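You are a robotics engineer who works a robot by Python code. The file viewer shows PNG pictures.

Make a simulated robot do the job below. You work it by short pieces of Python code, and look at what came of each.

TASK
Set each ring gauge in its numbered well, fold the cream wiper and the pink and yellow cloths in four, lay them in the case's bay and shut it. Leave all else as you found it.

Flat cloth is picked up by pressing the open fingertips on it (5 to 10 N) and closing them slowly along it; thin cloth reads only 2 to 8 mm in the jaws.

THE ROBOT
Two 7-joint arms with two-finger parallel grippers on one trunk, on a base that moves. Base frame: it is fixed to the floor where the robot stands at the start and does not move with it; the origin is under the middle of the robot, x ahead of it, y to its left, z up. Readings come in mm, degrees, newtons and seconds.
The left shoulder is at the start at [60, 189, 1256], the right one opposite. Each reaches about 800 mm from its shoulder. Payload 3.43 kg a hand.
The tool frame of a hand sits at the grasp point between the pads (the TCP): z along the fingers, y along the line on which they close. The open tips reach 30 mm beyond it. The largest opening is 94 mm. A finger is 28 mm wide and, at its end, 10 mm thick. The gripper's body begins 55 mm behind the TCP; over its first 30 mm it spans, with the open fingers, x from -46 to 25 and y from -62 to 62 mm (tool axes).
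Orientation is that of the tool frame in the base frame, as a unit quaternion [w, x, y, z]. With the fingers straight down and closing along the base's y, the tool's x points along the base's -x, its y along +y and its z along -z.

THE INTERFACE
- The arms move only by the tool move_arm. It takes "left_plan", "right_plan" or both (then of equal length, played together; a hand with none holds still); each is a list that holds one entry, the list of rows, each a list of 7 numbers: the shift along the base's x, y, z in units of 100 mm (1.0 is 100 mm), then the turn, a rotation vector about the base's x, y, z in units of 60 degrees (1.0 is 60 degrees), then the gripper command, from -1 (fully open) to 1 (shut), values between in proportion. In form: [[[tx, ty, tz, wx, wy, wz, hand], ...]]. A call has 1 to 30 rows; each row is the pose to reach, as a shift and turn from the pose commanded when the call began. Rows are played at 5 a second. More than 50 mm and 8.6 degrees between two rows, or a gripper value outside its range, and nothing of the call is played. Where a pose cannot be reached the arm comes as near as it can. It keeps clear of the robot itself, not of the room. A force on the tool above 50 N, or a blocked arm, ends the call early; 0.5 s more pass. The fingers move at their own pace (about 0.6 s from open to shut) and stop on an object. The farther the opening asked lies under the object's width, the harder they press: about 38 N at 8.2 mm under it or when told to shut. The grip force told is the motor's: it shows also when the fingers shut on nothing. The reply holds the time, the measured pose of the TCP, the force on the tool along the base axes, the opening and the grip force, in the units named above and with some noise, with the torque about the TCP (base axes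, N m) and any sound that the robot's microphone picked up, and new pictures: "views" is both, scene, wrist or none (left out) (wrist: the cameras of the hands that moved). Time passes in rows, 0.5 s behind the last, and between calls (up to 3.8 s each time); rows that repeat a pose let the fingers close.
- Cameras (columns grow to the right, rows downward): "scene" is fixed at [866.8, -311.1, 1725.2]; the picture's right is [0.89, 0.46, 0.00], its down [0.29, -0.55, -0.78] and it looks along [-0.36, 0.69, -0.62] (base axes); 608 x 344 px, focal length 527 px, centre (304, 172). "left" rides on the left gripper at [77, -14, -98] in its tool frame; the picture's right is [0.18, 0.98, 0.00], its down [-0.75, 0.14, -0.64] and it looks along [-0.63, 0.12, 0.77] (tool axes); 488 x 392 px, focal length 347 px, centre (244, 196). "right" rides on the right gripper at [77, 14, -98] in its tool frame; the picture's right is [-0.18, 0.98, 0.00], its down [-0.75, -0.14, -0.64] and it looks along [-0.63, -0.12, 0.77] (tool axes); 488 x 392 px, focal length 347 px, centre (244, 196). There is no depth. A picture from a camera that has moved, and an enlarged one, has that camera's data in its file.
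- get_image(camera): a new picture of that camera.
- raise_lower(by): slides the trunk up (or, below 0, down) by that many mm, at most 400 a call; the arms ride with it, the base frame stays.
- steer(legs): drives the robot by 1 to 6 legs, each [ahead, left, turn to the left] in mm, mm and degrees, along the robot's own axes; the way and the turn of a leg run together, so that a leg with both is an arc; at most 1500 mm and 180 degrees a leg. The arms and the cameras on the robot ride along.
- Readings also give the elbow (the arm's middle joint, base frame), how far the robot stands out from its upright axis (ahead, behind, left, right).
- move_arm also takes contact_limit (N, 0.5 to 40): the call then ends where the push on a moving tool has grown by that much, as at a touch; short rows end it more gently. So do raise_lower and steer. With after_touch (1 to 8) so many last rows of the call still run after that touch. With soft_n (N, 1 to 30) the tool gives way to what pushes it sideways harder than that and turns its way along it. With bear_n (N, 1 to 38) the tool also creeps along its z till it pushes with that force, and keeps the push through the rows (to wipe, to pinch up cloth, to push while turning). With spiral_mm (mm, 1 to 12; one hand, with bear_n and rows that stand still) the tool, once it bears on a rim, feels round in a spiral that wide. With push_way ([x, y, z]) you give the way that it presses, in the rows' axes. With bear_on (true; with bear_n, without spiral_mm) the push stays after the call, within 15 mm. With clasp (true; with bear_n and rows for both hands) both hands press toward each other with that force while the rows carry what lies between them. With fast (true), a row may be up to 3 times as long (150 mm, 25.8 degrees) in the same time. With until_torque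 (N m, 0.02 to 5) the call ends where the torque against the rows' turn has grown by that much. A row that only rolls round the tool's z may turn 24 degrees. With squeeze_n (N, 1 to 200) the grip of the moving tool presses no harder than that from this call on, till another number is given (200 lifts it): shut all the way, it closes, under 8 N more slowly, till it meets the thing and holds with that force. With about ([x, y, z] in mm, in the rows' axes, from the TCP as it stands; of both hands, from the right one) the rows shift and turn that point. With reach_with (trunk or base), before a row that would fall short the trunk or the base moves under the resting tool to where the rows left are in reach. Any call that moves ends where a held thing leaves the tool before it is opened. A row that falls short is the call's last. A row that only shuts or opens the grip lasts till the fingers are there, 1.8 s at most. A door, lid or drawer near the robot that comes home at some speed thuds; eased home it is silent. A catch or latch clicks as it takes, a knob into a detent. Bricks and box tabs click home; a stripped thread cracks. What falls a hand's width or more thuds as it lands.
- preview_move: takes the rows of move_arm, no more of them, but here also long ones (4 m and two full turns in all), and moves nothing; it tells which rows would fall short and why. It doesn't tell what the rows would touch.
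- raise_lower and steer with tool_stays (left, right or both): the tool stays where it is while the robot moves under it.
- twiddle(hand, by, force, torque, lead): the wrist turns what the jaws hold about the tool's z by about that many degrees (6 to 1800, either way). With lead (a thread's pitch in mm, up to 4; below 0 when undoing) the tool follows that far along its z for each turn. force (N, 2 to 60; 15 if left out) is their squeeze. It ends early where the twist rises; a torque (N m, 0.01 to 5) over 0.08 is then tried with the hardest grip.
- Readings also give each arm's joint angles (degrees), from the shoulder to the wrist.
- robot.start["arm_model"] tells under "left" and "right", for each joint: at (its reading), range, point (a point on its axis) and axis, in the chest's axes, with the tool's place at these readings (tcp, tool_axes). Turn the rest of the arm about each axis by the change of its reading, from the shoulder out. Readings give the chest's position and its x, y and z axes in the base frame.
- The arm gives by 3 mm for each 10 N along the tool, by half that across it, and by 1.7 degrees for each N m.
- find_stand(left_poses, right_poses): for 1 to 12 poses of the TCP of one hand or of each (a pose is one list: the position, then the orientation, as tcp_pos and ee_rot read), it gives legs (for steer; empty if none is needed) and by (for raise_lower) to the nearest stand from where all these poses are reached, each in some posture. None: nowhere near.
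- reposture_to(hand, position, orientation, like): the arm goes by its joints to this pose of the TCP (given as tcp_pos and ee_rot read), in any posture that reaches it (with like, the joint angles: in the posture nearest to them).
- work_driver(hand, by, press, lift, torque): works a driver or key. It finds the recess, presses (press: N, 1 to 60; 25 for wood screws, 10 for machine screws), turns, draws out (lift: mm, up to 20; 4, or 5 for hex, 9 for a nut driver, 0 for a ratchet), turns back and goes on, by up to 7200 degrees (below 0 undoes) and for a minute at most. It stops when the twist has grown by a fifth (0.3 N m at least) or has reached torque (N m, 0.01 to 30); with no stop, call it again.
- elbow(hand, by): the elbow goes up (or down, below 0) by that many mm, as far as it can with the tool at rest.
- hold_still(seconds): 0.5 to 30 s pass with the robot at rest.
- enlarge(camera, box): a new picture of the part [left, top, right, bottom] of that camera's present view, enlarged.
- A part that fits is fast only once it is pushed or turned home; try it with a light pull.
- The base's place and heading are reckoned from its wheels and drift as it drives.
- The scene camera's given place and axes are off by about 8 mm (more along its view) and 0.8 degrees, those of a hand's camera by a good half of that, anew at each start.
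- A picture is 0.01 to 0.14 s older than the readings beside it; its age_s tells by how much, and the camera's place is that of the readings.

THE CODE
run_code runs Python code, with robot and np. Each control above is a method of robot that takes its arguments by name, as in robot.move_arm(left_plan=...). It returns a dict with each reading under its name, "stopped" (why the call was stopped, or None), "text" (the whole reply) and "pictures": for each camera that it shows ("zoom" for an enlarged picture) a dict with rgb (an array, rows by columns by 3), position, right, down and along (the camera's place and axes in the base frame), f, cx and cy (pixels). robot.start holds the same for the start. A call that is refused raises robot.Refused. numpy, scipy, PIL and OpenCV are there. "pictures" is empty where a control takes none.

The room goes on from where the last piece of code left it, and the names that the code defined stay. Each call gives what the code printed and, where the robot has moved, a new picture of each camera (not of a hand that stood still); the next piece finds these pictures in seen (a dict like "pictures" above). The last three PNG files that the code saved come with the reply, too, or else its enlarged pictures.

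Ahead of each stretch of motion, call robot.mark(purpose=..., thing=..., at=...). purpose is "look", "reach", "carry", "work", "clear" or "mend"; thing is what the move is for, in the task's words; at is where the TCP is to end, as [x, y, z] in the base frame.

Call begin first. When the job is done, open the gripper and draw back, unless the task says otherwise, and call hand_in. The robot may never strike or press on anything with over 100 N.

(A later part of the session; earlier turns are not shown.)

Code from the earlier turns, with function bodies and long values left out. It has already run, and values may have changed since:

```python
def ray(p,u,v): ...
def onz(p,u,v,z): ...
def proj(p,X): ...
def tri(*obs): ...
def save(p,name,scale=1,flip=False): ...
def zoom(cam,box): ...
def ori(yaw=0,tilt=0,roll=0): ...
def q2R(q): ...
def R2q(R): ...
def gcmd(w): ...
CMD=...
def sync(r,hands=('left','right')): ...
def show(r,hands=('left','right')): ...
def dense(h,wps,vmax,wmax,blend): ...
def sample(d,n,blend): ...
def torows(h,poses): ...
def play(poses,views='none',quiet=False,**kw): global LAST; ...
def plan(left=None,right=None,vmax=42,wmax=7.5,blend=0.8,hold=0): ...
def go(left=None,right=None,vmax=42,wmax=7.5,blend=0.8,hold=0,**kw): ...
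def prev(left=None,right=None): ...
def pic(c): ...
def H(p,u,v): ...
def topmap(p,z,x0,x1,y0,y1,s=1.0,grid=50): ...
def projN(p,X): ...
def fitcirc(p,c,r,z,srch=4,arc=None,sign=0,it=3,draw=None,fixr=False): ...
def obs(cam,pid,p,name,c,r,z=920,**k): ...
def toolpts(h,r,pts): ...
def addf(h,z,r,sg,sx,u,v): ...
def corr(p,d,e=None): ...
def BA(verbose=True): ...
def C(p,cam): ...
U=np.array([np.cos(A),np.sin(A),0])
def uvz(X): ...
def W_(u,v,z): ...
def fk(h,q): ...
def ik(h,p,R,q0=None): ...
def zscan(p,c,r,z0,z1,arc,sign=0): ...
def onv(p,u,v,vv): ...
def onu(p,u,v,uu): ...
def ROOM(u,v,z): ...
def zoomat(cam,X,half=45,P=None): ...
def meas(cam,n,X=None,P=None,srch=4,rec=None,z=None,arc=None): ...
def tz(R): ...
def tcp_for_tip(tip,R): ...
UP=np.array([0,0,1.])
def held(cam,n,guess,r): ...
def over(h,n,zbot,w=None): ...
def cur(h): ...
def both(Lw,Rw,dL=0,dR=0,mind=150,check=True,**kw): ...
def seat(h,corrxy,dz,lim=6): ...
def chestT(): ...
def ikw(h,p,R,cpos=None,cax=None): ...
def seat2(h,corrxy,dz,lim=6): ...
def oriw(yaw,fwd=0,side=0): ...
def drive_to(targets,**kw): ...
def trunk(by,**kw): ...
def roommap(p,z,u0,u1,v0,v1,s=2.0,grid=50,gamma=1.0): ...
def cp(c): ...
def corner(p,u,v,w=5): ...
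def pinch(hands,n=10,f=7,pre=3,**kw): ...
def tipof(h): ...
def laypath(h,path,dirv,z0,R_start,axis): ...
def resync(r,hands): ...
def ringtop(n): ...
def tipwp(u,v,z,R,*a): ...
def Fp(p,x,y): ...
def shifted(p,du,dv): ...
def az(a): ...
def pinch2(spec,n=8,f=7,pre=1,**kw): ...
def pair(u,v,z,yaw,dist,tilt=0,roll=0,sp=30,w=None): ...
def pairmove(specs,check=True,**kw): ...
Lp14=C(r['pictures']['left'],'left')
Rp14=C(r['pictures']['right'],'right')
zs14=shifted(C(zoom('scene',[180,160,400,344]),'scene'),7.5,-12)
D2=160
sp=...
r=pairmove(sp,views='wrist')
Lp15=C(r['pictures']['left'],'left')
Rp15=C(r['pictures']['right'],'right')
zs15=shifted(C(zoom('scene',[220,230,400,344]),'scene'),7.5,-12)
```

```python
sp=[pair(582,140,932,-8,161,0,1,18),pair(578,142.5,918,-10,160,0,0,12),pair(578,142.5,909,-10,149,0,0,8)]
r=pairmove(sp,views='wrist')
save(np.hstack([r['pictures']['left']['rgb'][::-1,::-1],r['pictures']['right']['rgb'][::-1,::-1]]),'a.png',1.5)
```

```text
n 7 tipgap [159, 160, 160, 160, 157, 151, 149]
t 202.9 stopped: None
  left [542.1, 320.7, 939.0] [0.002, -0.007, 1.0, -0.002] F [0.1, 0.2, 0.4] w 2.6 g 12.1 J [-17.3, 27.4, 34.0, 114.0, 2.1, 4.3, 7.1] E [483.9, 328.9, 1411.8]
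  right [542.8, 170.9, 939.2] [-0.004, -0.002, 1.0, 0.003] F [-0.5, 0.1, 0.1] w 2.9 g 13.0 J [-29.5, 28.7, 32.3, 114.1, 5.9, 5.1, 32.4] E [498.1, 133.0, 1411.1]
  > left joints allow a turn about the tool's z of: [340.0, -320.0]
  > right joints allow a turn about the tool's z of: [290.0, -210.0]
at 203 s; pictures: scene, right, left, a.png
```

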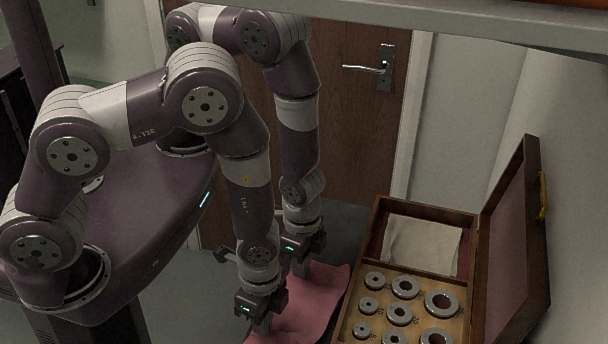

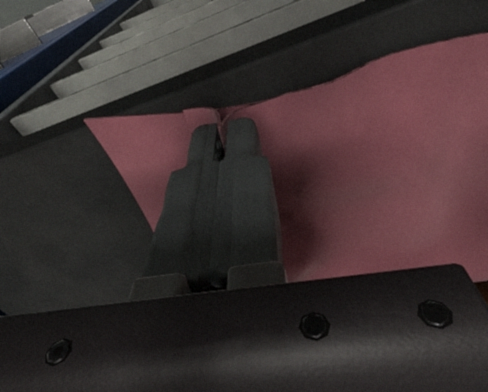

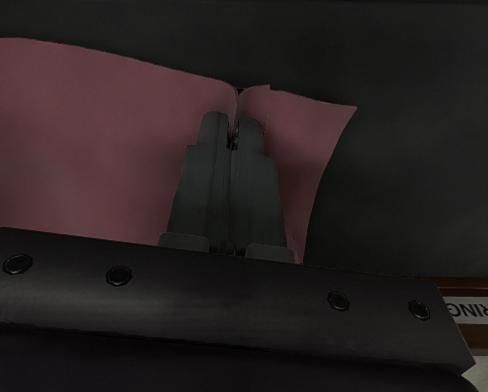

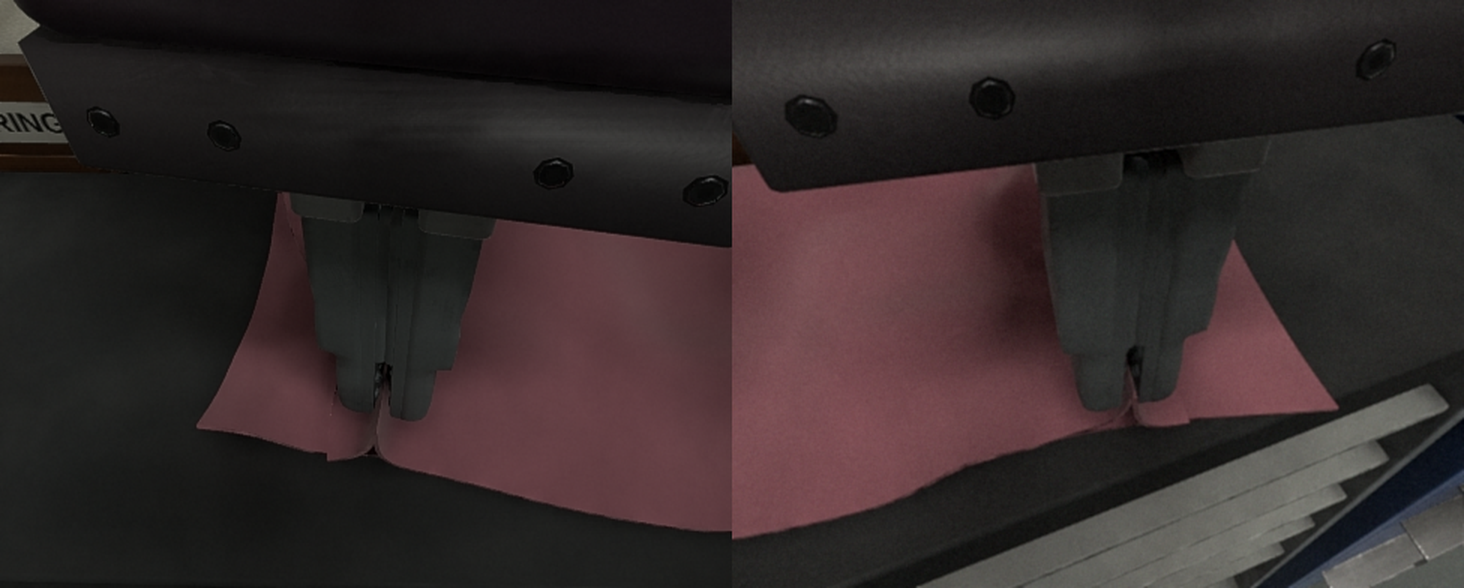

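```python
def unpinch(spec,w=46,n=5,dz=0,lift=25):
    ps={}
    for h,d in spec.items():
        p,R,_=cur(h);ps[h]=[(p+d*(w/2+1)*(i+1)/n+dz*UP,R,w*(i+1)/n) for i in range(n)];q=ps[h][-1][0];ps[h]+=[(q+lift*0.35*UP,R,w),(q+lift*UP,R,w)]
    return play(ps,views='wrist')
robot.mark(purpose='clear',thing='pink cloth',at=(CMD['left']['p']+25*UP).tolist())
r=unpinch({'left':az(80),'right':-az(80)},dz=-0.7)
save(np.hstack([r['pictures']['left']['rgb'][::-1,::-1],r['pictures']['right']['rgb'][::-1,::-1]]),'a.png',1.5)
```

```text
t 204.8 stopped: None
  left [541.4, 343.7, 963.6] [0.0, -0.005, 1.0, 0.002] F [0.2, -0.1, -0.1] w 45.8 g 0.0 J [-12.9, 23.0, 32.6, 116.6, -1.5, 7.6, 6.0] E [470.0, 348.1, 1432.1]
  right [542.5, 145.9, 963.6] [-0.002, -0.003, 1.0, 0.004] F [-0.3, 0.1, 0.0] w 45.8 g 0.0 J [-25.4, 22.3, 33.0, 118.6, 5.3, 5.9, 28.9] E [490.0, 108.2, 1433.8]
  > left joints allow a turn about the tool's z of: [170.0, -170.0]
  > right joints allow a turn about the tool's z of: [230.0, -200.0]
at 205 s; pictures: scene, right, left, a.png
```

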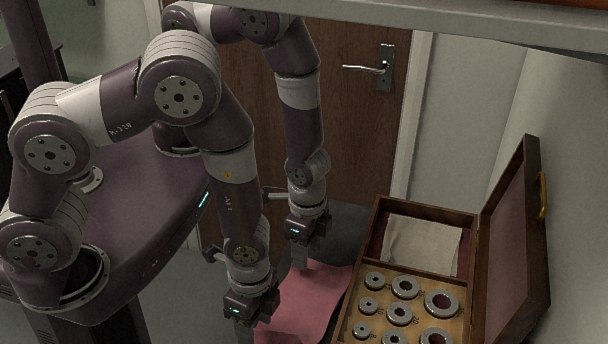

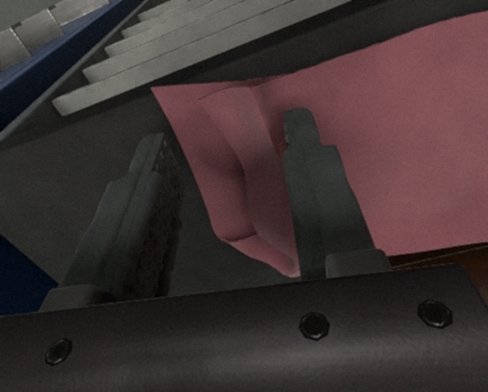

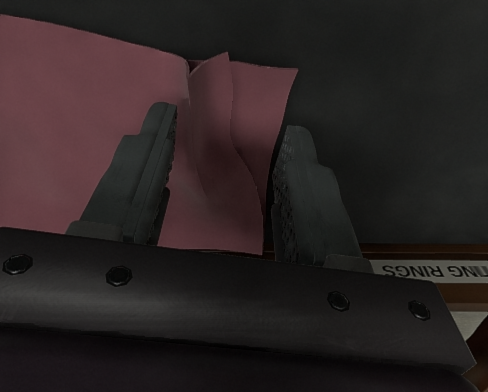

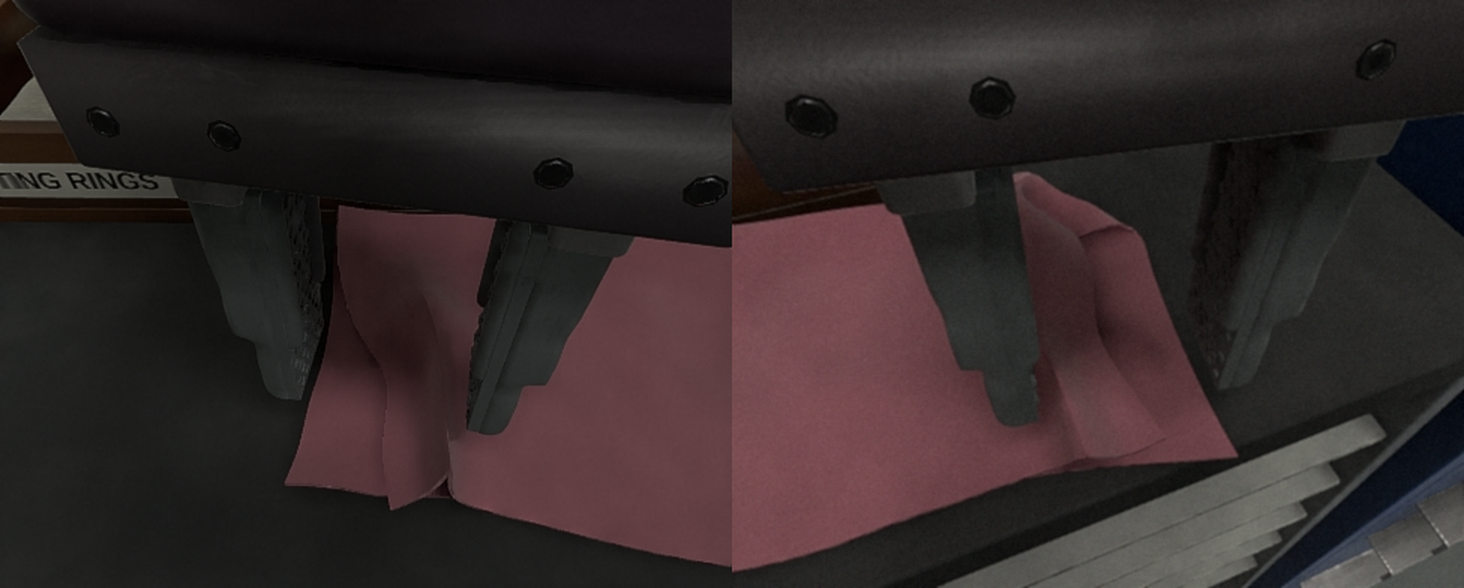

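```python
robot.mark(purpose='reach',thing='pink cloth',at=ROOM(615,142,938).tolist())
r=both([(ROOM(585,215,1020),oriw(-8),60),(ROOM(570,150,1090),oriw(-8),80)],[(ROOM(570,-10,1020),oriw(10),60),(ROOM(600,-75,1090),oriw(70),85)],views='wrist')
Lp16=C(r['pictures']['left'],'left');Rp16=C(r['pictures']['right'],'right');zs16=shifted(C(zoom('scene',[220,230,400,344]),'scene'),7.5,-12)
save(np.vstack([roommap(Lp16,906,510,720,-30,310,2.5,grid=20,gamma=0.7),roommap(Rp16,906,510,720,-30,310,2.5,grid=20,gamma=0.8)]),'a.png')
save(zoomat('right',ROOM(605,50,910),80),'b.png',2,True);save(zs16,'c.png',1.5)
```

```text
gap [198, 201, 200, 191, 178, 178, 185, 193, 201, 209, 217, 224, 226]
t 207.9 stopped: None
  left [532.6, 250.6, 1089.5] [0.002, -0.021, 1.0, -0.001] F [0.0, 0.0, 0.1] w 80.7 g 0.0 J [-31.1, 6.9, 20.7, 120.9, -0.1, 31.2, 24.6] E [372.0, 316.1, 1507.9]
  right [603.7, 34.1, 1089.3] [-0.003, -0.646, 0.763, 0.001] F [0.1, -0.2, 0.1] w 84.7 g 0.0 J [-0.1, 6.0, 21.3, 121.5, -0.2, 31.5, -71.3] E [434.9, 8.0, 1509.1]
  > left joints allow a turn about the tool's z of: [190.0, -140.0]
  > right joints allow a turn about the tool's z of: [240.0, -100.0]
at 208 s; pictures: scene, right, left, a.png, b.png, c.png
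```

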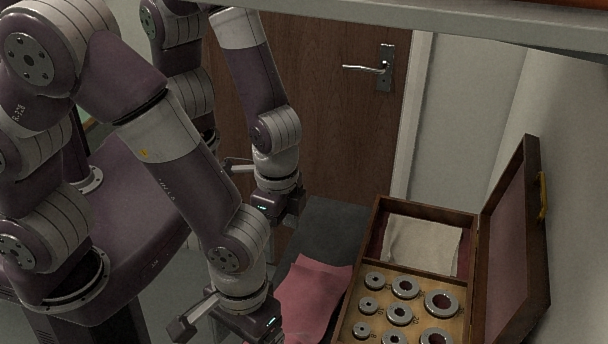

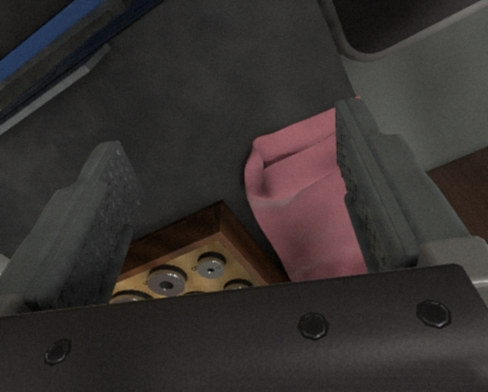

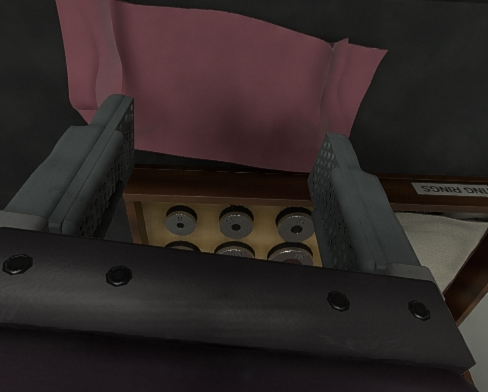

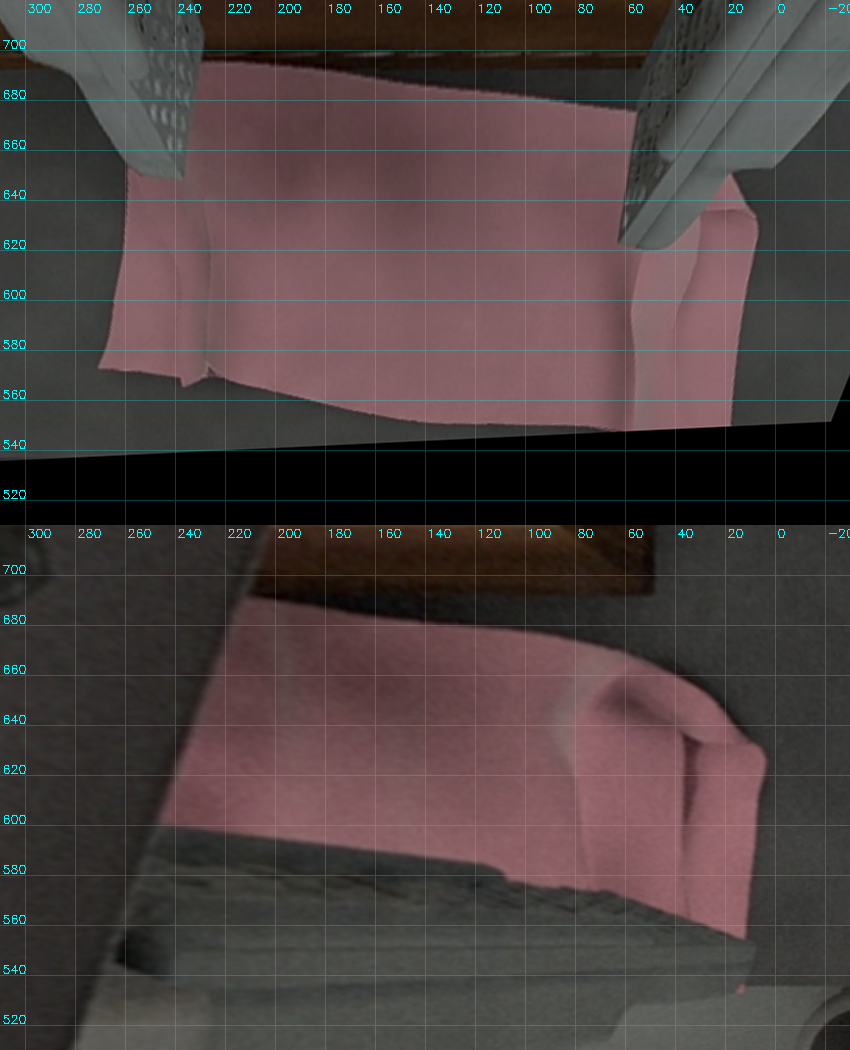

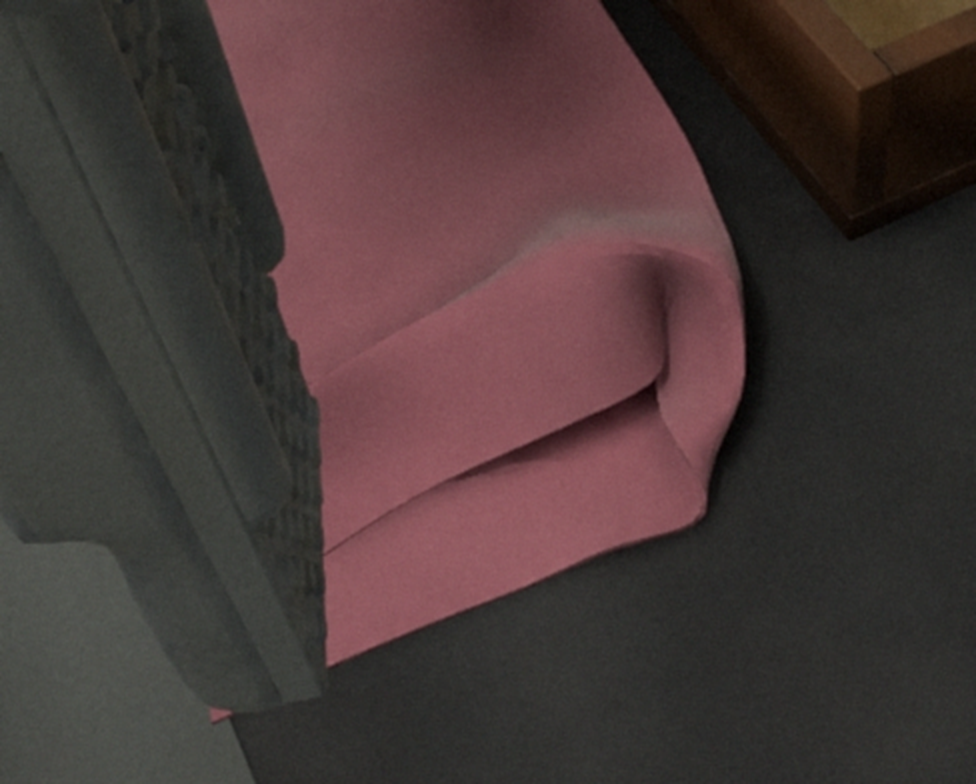

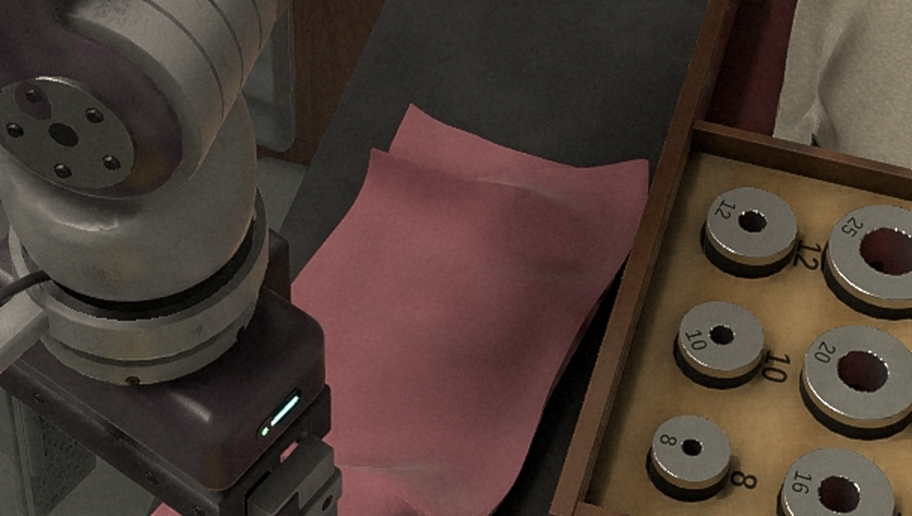

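```python
O2=oriw(-7);pc=ROOM(616,139,944)
r=go([(pc+60*UP-8*U,O2,54),(pc,O2,54,28)],views='wrist');resync(r,['left'])
robot.mark(purpose='work',thing='pink cloth',at=pc.tolist())
r=pinch2({'left':0*U},n=10,squeeze_n=12)
save(r['pictures']['left'],'a.png',1.5,True);save(zoom('scene',[220,230,400,344]),'b.png',1.5)
```

```text
t 209.9 stopped: None
  left [580.7, 248.3, 944.0] [0.0, -0.03, 1.0, 0.0] F [0.2, -0.2, 0.2] w 53.7 g 0.2 J [-28.4, 32.6, 29.2, 104.2, 0.2, 14.0, 22.6] E [486.0, 282.1, 1404.1]
  > left joints allow a turn about the tool's z of: [190.0, -150.0]
t 214.7 stopped: None
  left [581.1, 248.1, 933.7] [0.003, -0.031, 1.0, -0.001] F [-0.2, 0.1, 8.2] w 11.2 g 10.8 J [-28.5, 34.2, 29.8, 103.2, -0.2, 12.5, 23.1] E [491.0, 280.0, 1395.0]
  > left joints allow a turn about the tool's z of: [190.0, -150.0]
at 215 s; pictures: scene, left, a.png, b.png
```

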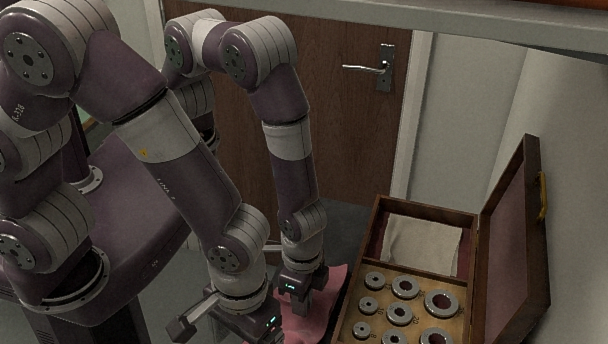

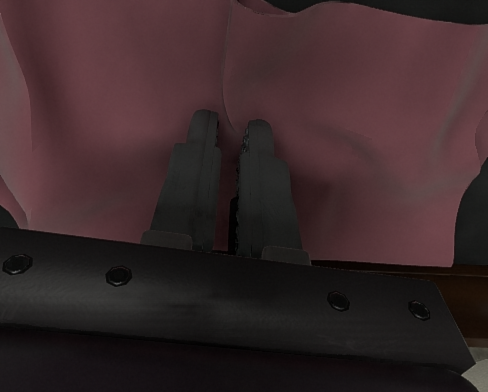

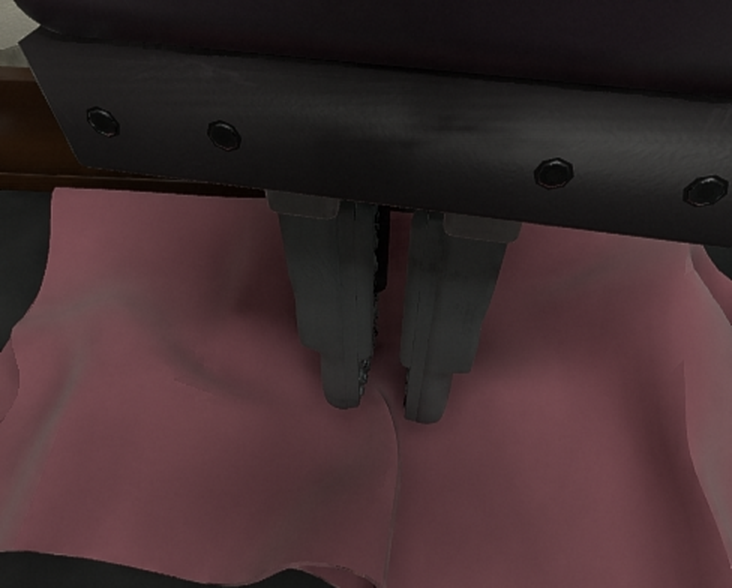

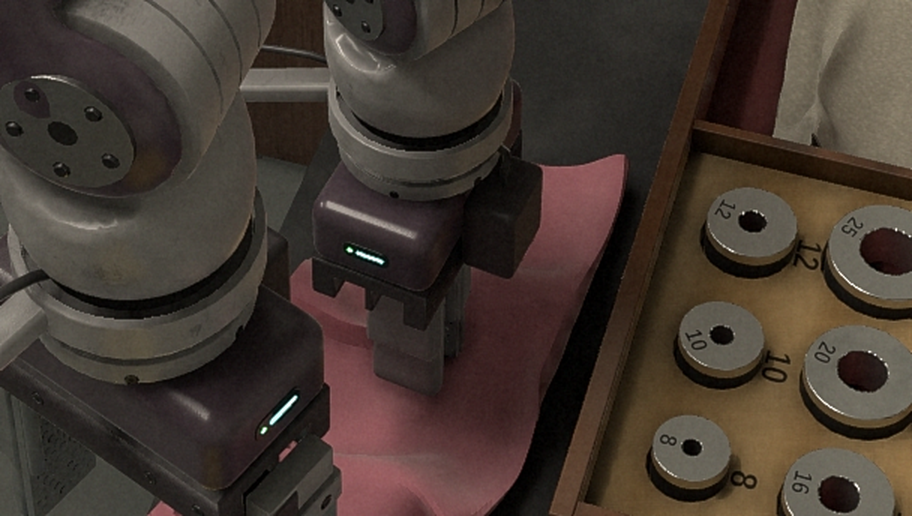

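```python
r=robot.get_image(camera='left');print(r['text'])
save((255*(zoom('left',[170,50,300,200])['rgb']/255.)**0.6).astype('u1'),'a.png',2,True)
save((255*(pic('right')['rgb']/255.)**0.7).astype('u1'),'b.png',2,True)
```

```text
taken
at 215 s; pictures: a.png, b.png
```

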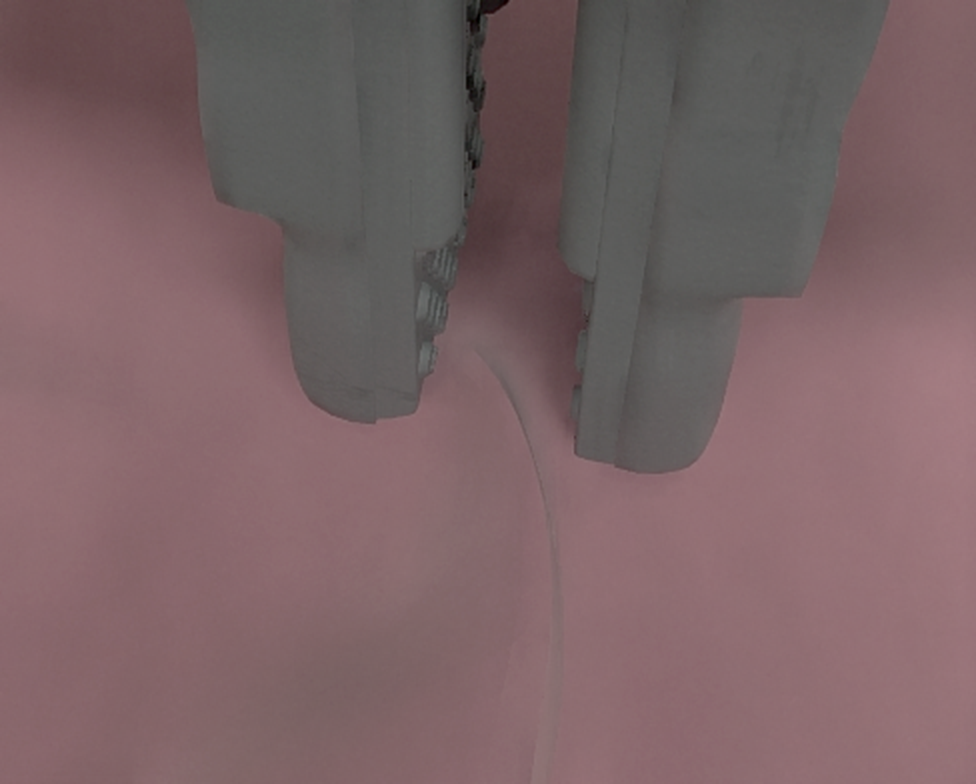

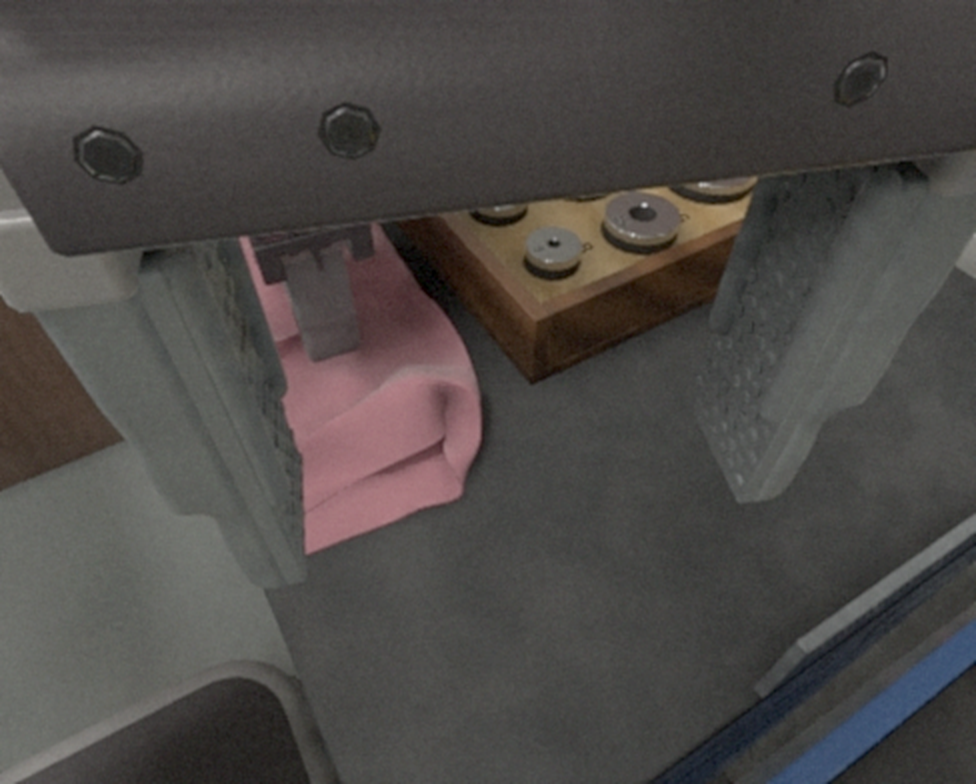

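```python
p,R,w=cur('left');p2=p-5*az(-7)
robot.mark(purpose='mend',thing='pink cloth',at=p2.tolist())
r=play({'left':[(p+9*UP,R,12),(p2+17*UP,R,45),(p2+17*UP,R,78),(p2+9*UP,R,78)]},views='wrist');resync(r,['left'])
save((255*(r['pictures']['left']['rgb']/255.)**0.7).astype('u1'),'b.png',1.5,True)
r=pinch2({'left':0*U},n=14,f=9,squeeze_n=22)
save((255*(r['pictures']['left']['rgb']/255.)**0.7).astype('u1'),'a.png',1.5,True);save(zoom('scene',[220,230,400,344]),'c.png',1.5)
```

```text
t 216.1 stopped: None
  left [575.4, 248.1, 940.6] [0.001, -0.03, 1.0, 0.0] F [0.2, -0.1, 0.2] w 78.1 g 0.0 J [-28.8, 32.3, 30.0, 104.9, -0.2, 12.6, 23.5] E [485.0, 280.1, 1403.1]
  > left joints allow a turn about the tool's z of: [190.0, -150.0]
t 222.3 stopped: None
  left [575.4, 247.5, 933.7] [0.004, -0.03, 1.0, -0.001] F [0.0, 0.9, 10.2] w 6.4 g 28.4 J [-28.9, 33.4, 30.5, 104.1, -0.4, 11.5, 23.8] E [487.9, 278.9, 1397.2]
  > left joints allow a turn about the tool's z of: [190.0, -150.0]
at 222 s; pictures: scene, left, b.png, a.png, c.png
```

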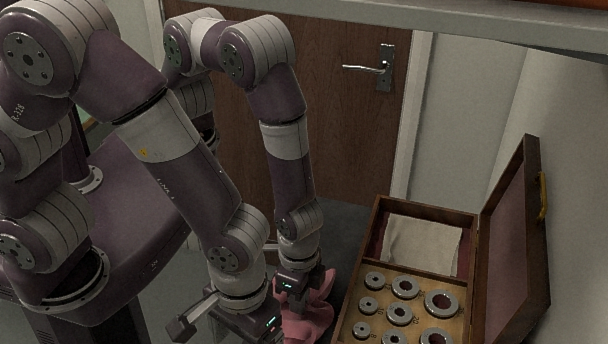

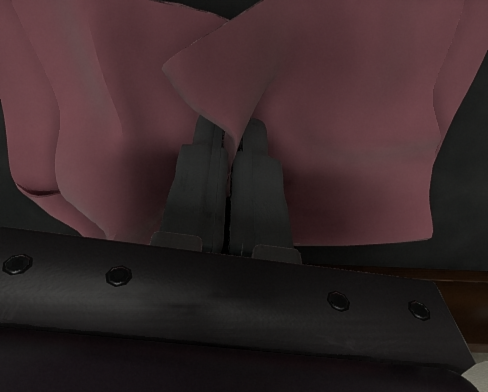

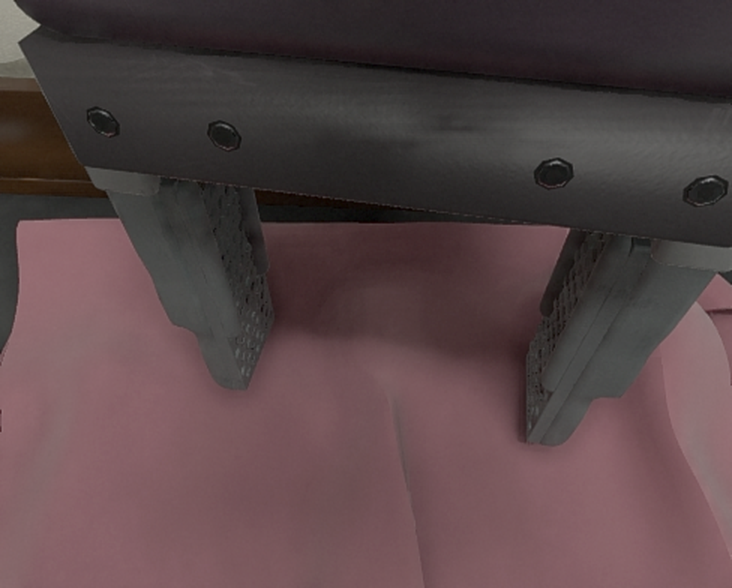

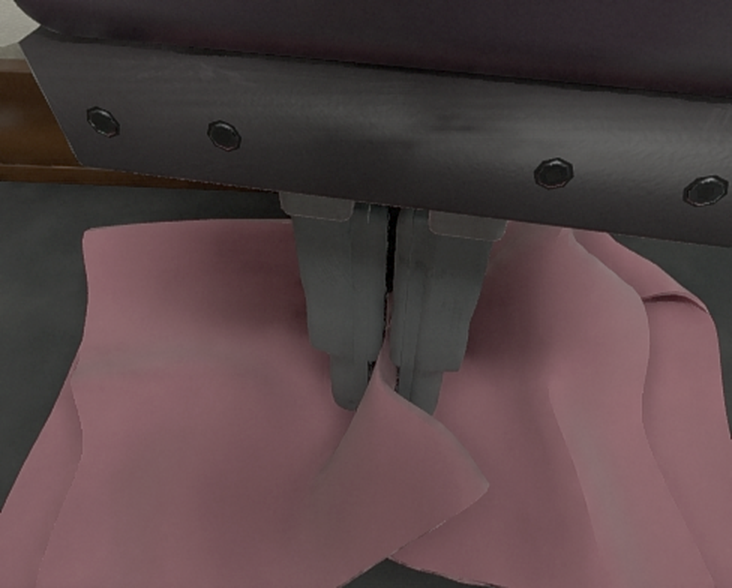

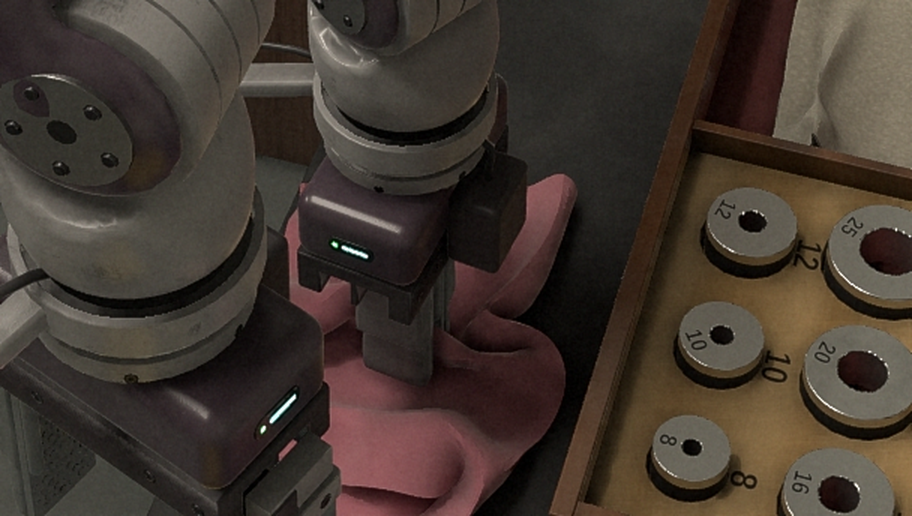

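```python
p,R,w=cur('left')
robot.mark(purpose='work',thing='pink cloth',at=(p+130*UP).tolist())
r=go([(p+130*UP,R,0,24)],views='wrist',squeeze_n=14);resync(r,['left'])
save(zoom('scene',[220,200,400,344]),'c.png',1.6);save((255*(pic('right')['rgb']/255.)**0.7).astype('u1'),'b.png',1.5,True)
```

```text
t 224.2 stopped: None
  left [575.5, 248.4, 1060.4] [0.004, -0.03, 1.0, -0.001] F [0.0, 0.0, 0.0] w 6.2 g 27.9 J [-28.7, 15.8, 22.2, 111.7, -0.1, 29.9, 23.2] E [416.0, 305.1, 1482.2]
  > left joints allow a turn about the tool's z of: [190.0, -150.0]
at 225 s; pictures: scene, left, c.png, b.png
```

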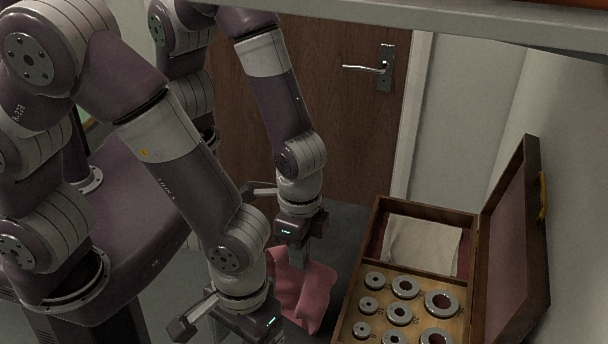

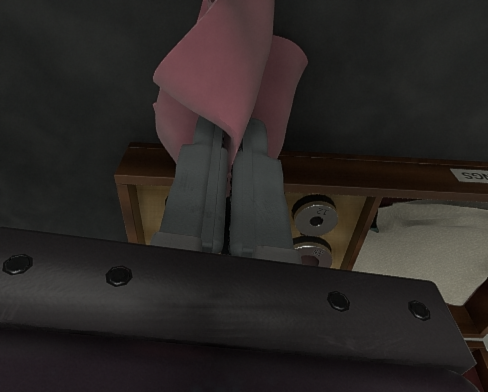

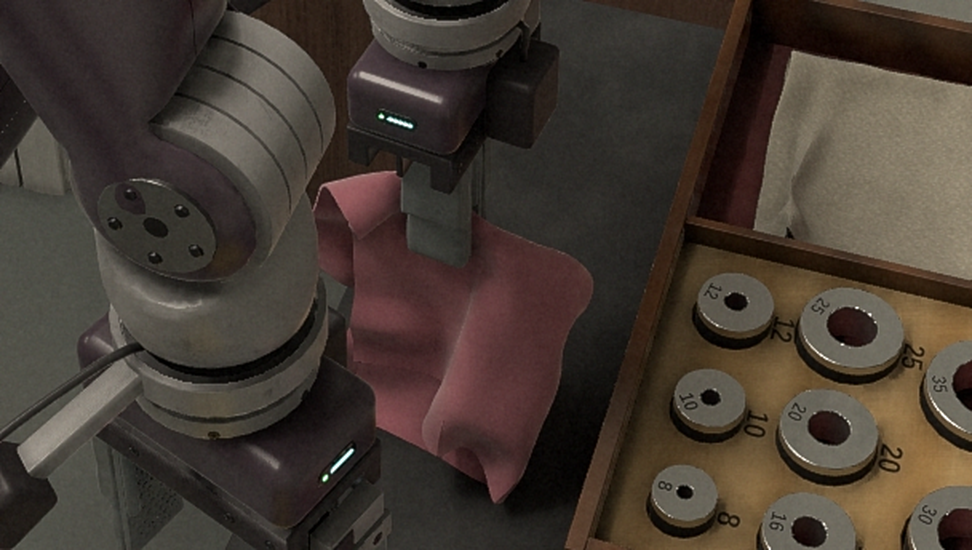

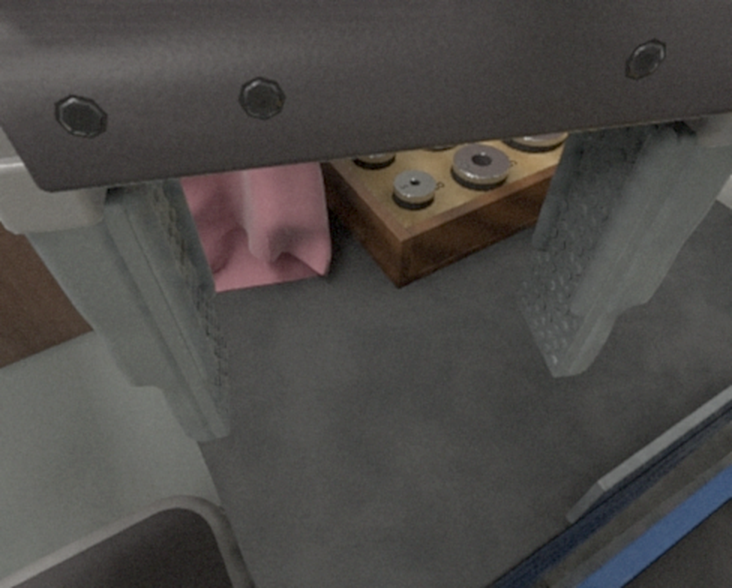

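```python
def br(p,g=0.7): return (255*(p['rgb']/255.)**g).astype('u1')
z=zoom('scene',[255,240,350,340]);save(br(z),'a.png',2.2);save(br(zoom('left',[130,0,330,180]),0.6),'b.png',2,True);save(br(zoom('right',[260,180,370,290])),'c.png',2,True)
```

```text
at 228 s; pictures: a.png, b.png, c.png
```

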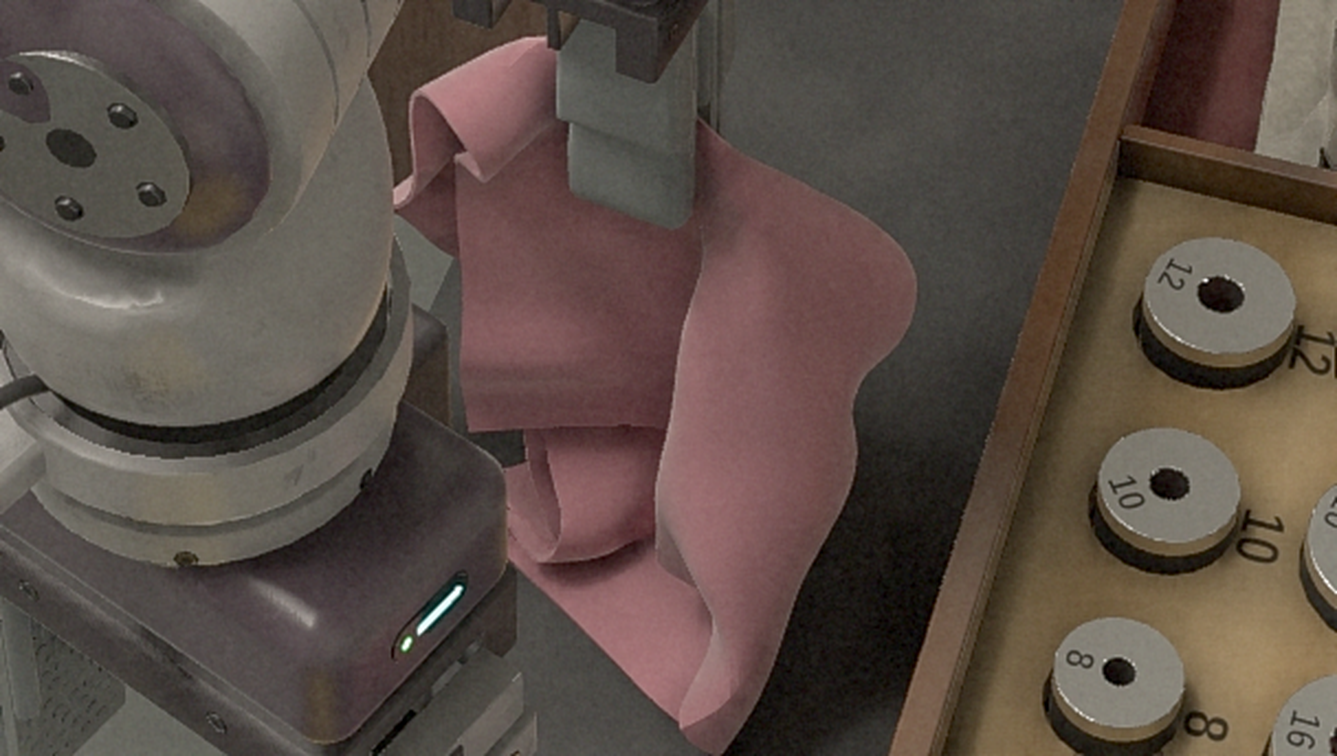

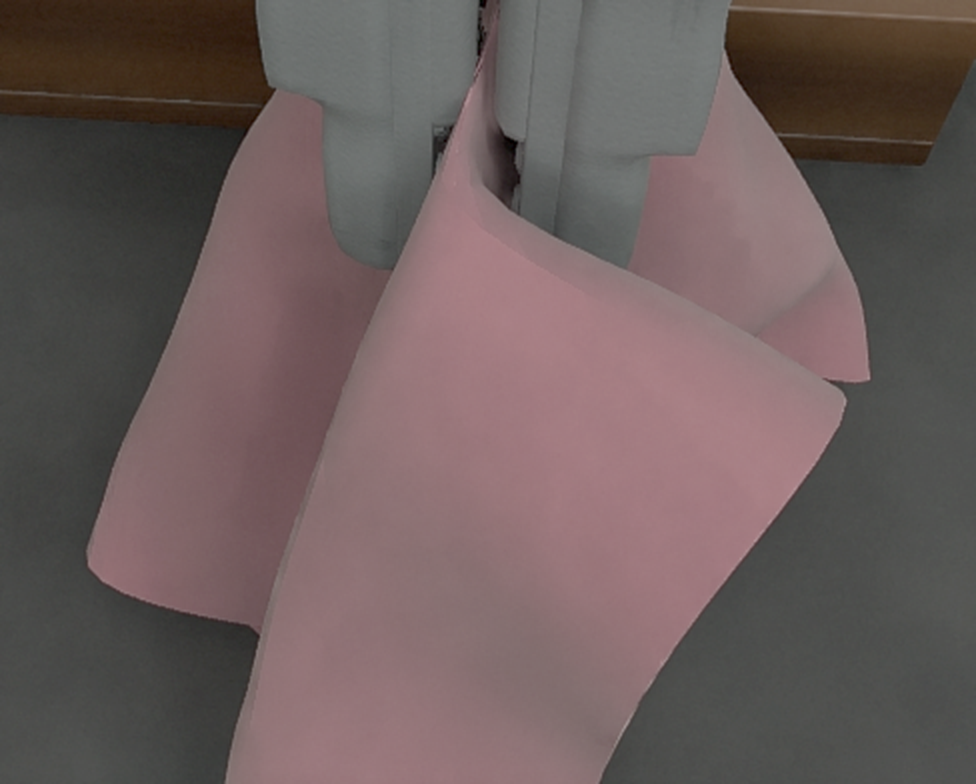

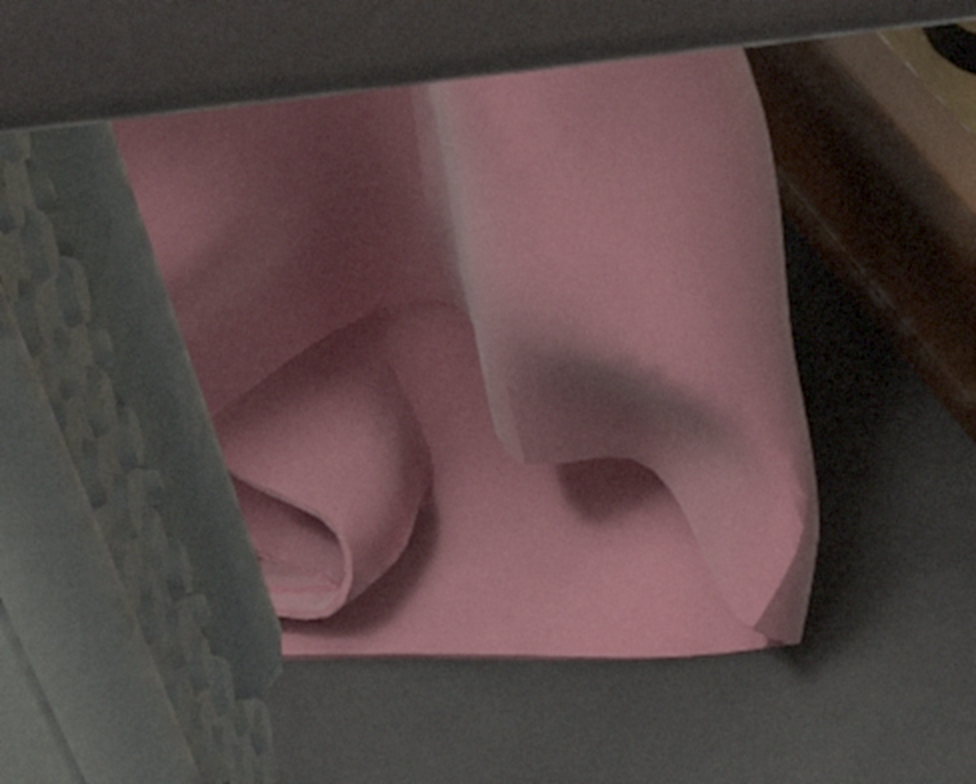

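```python
robot.mark(purpose='look',thing='pink cloth',at=ROOM(625,260,1095).tolist())
Lw=[(ROOM(625,260,1095),oriw(75),0,26)];prev(Lw)
r=go(Lw,views='wrist',wmax=6)
S=cp('scene');c=proj(S,ROOM(618,272,1020));z=zoom('scene',[c[0]-60,c[1]-55,c[0]+60,c[1]+55]);save(br(z),'a.png',2.2)
```

```text
every row is in reach
t 232.1 stopped: None
  left [566.8, 368.9, 1094.9] [0.0, -0.68, 0.734, 0.002] F [0.1, -0.3, 0.1] w 6.2 g 28.2 J [-7.8, 7.7, 21.1, 117.1, -0.2, 34.2, 84.7] E [385.9, 365.0, 1505.1]
  > left joints allow a turn about the tool's z of: [250.0, -80.0]
at 232 s; pictures: scene, left, a.png
```

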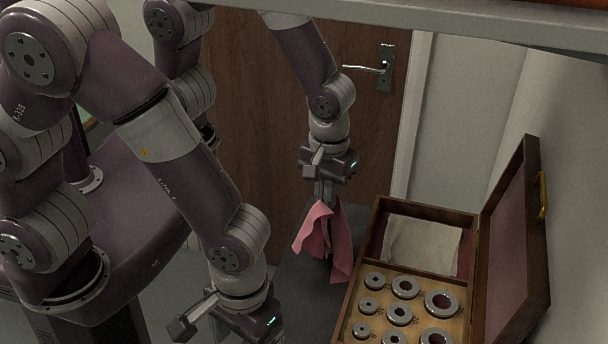

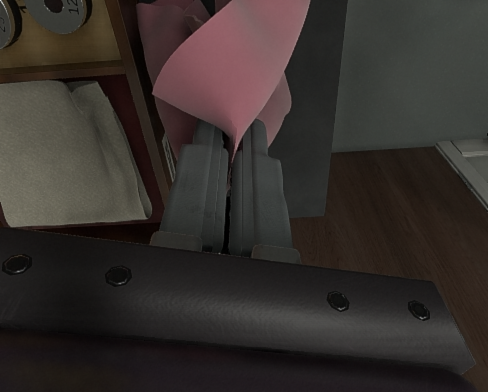

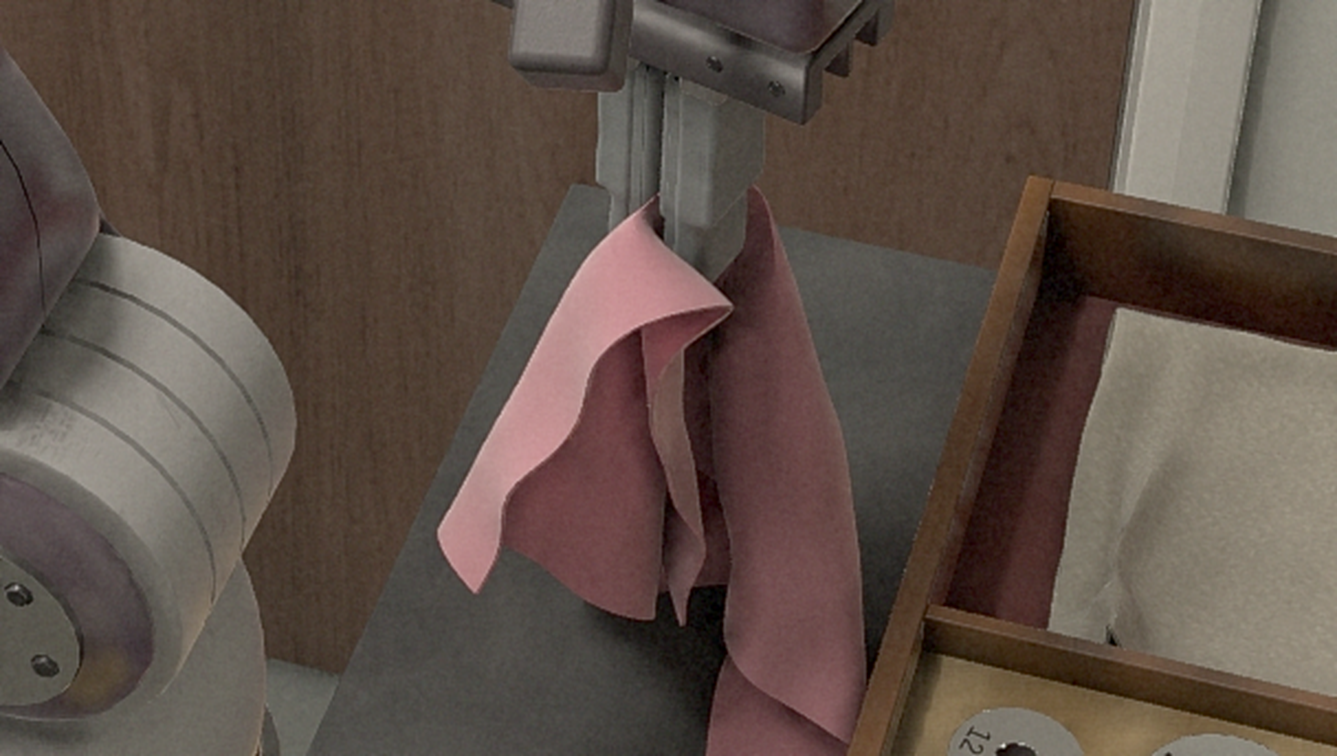

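```python
z17=shifted(C(zoom('scene',[255,180,395,310]),'scene'),7.5,-12);save(br(z17),'a.png',2.2)
Rp17=cp('right');Lp17=cp('left');save(br(Rp17),'b.png',1.6,True);save(br(Lp17,0.6),'c.png',1.6,True)
```

```text
at 237 s; pictures: a.png, b.png, c.png
```

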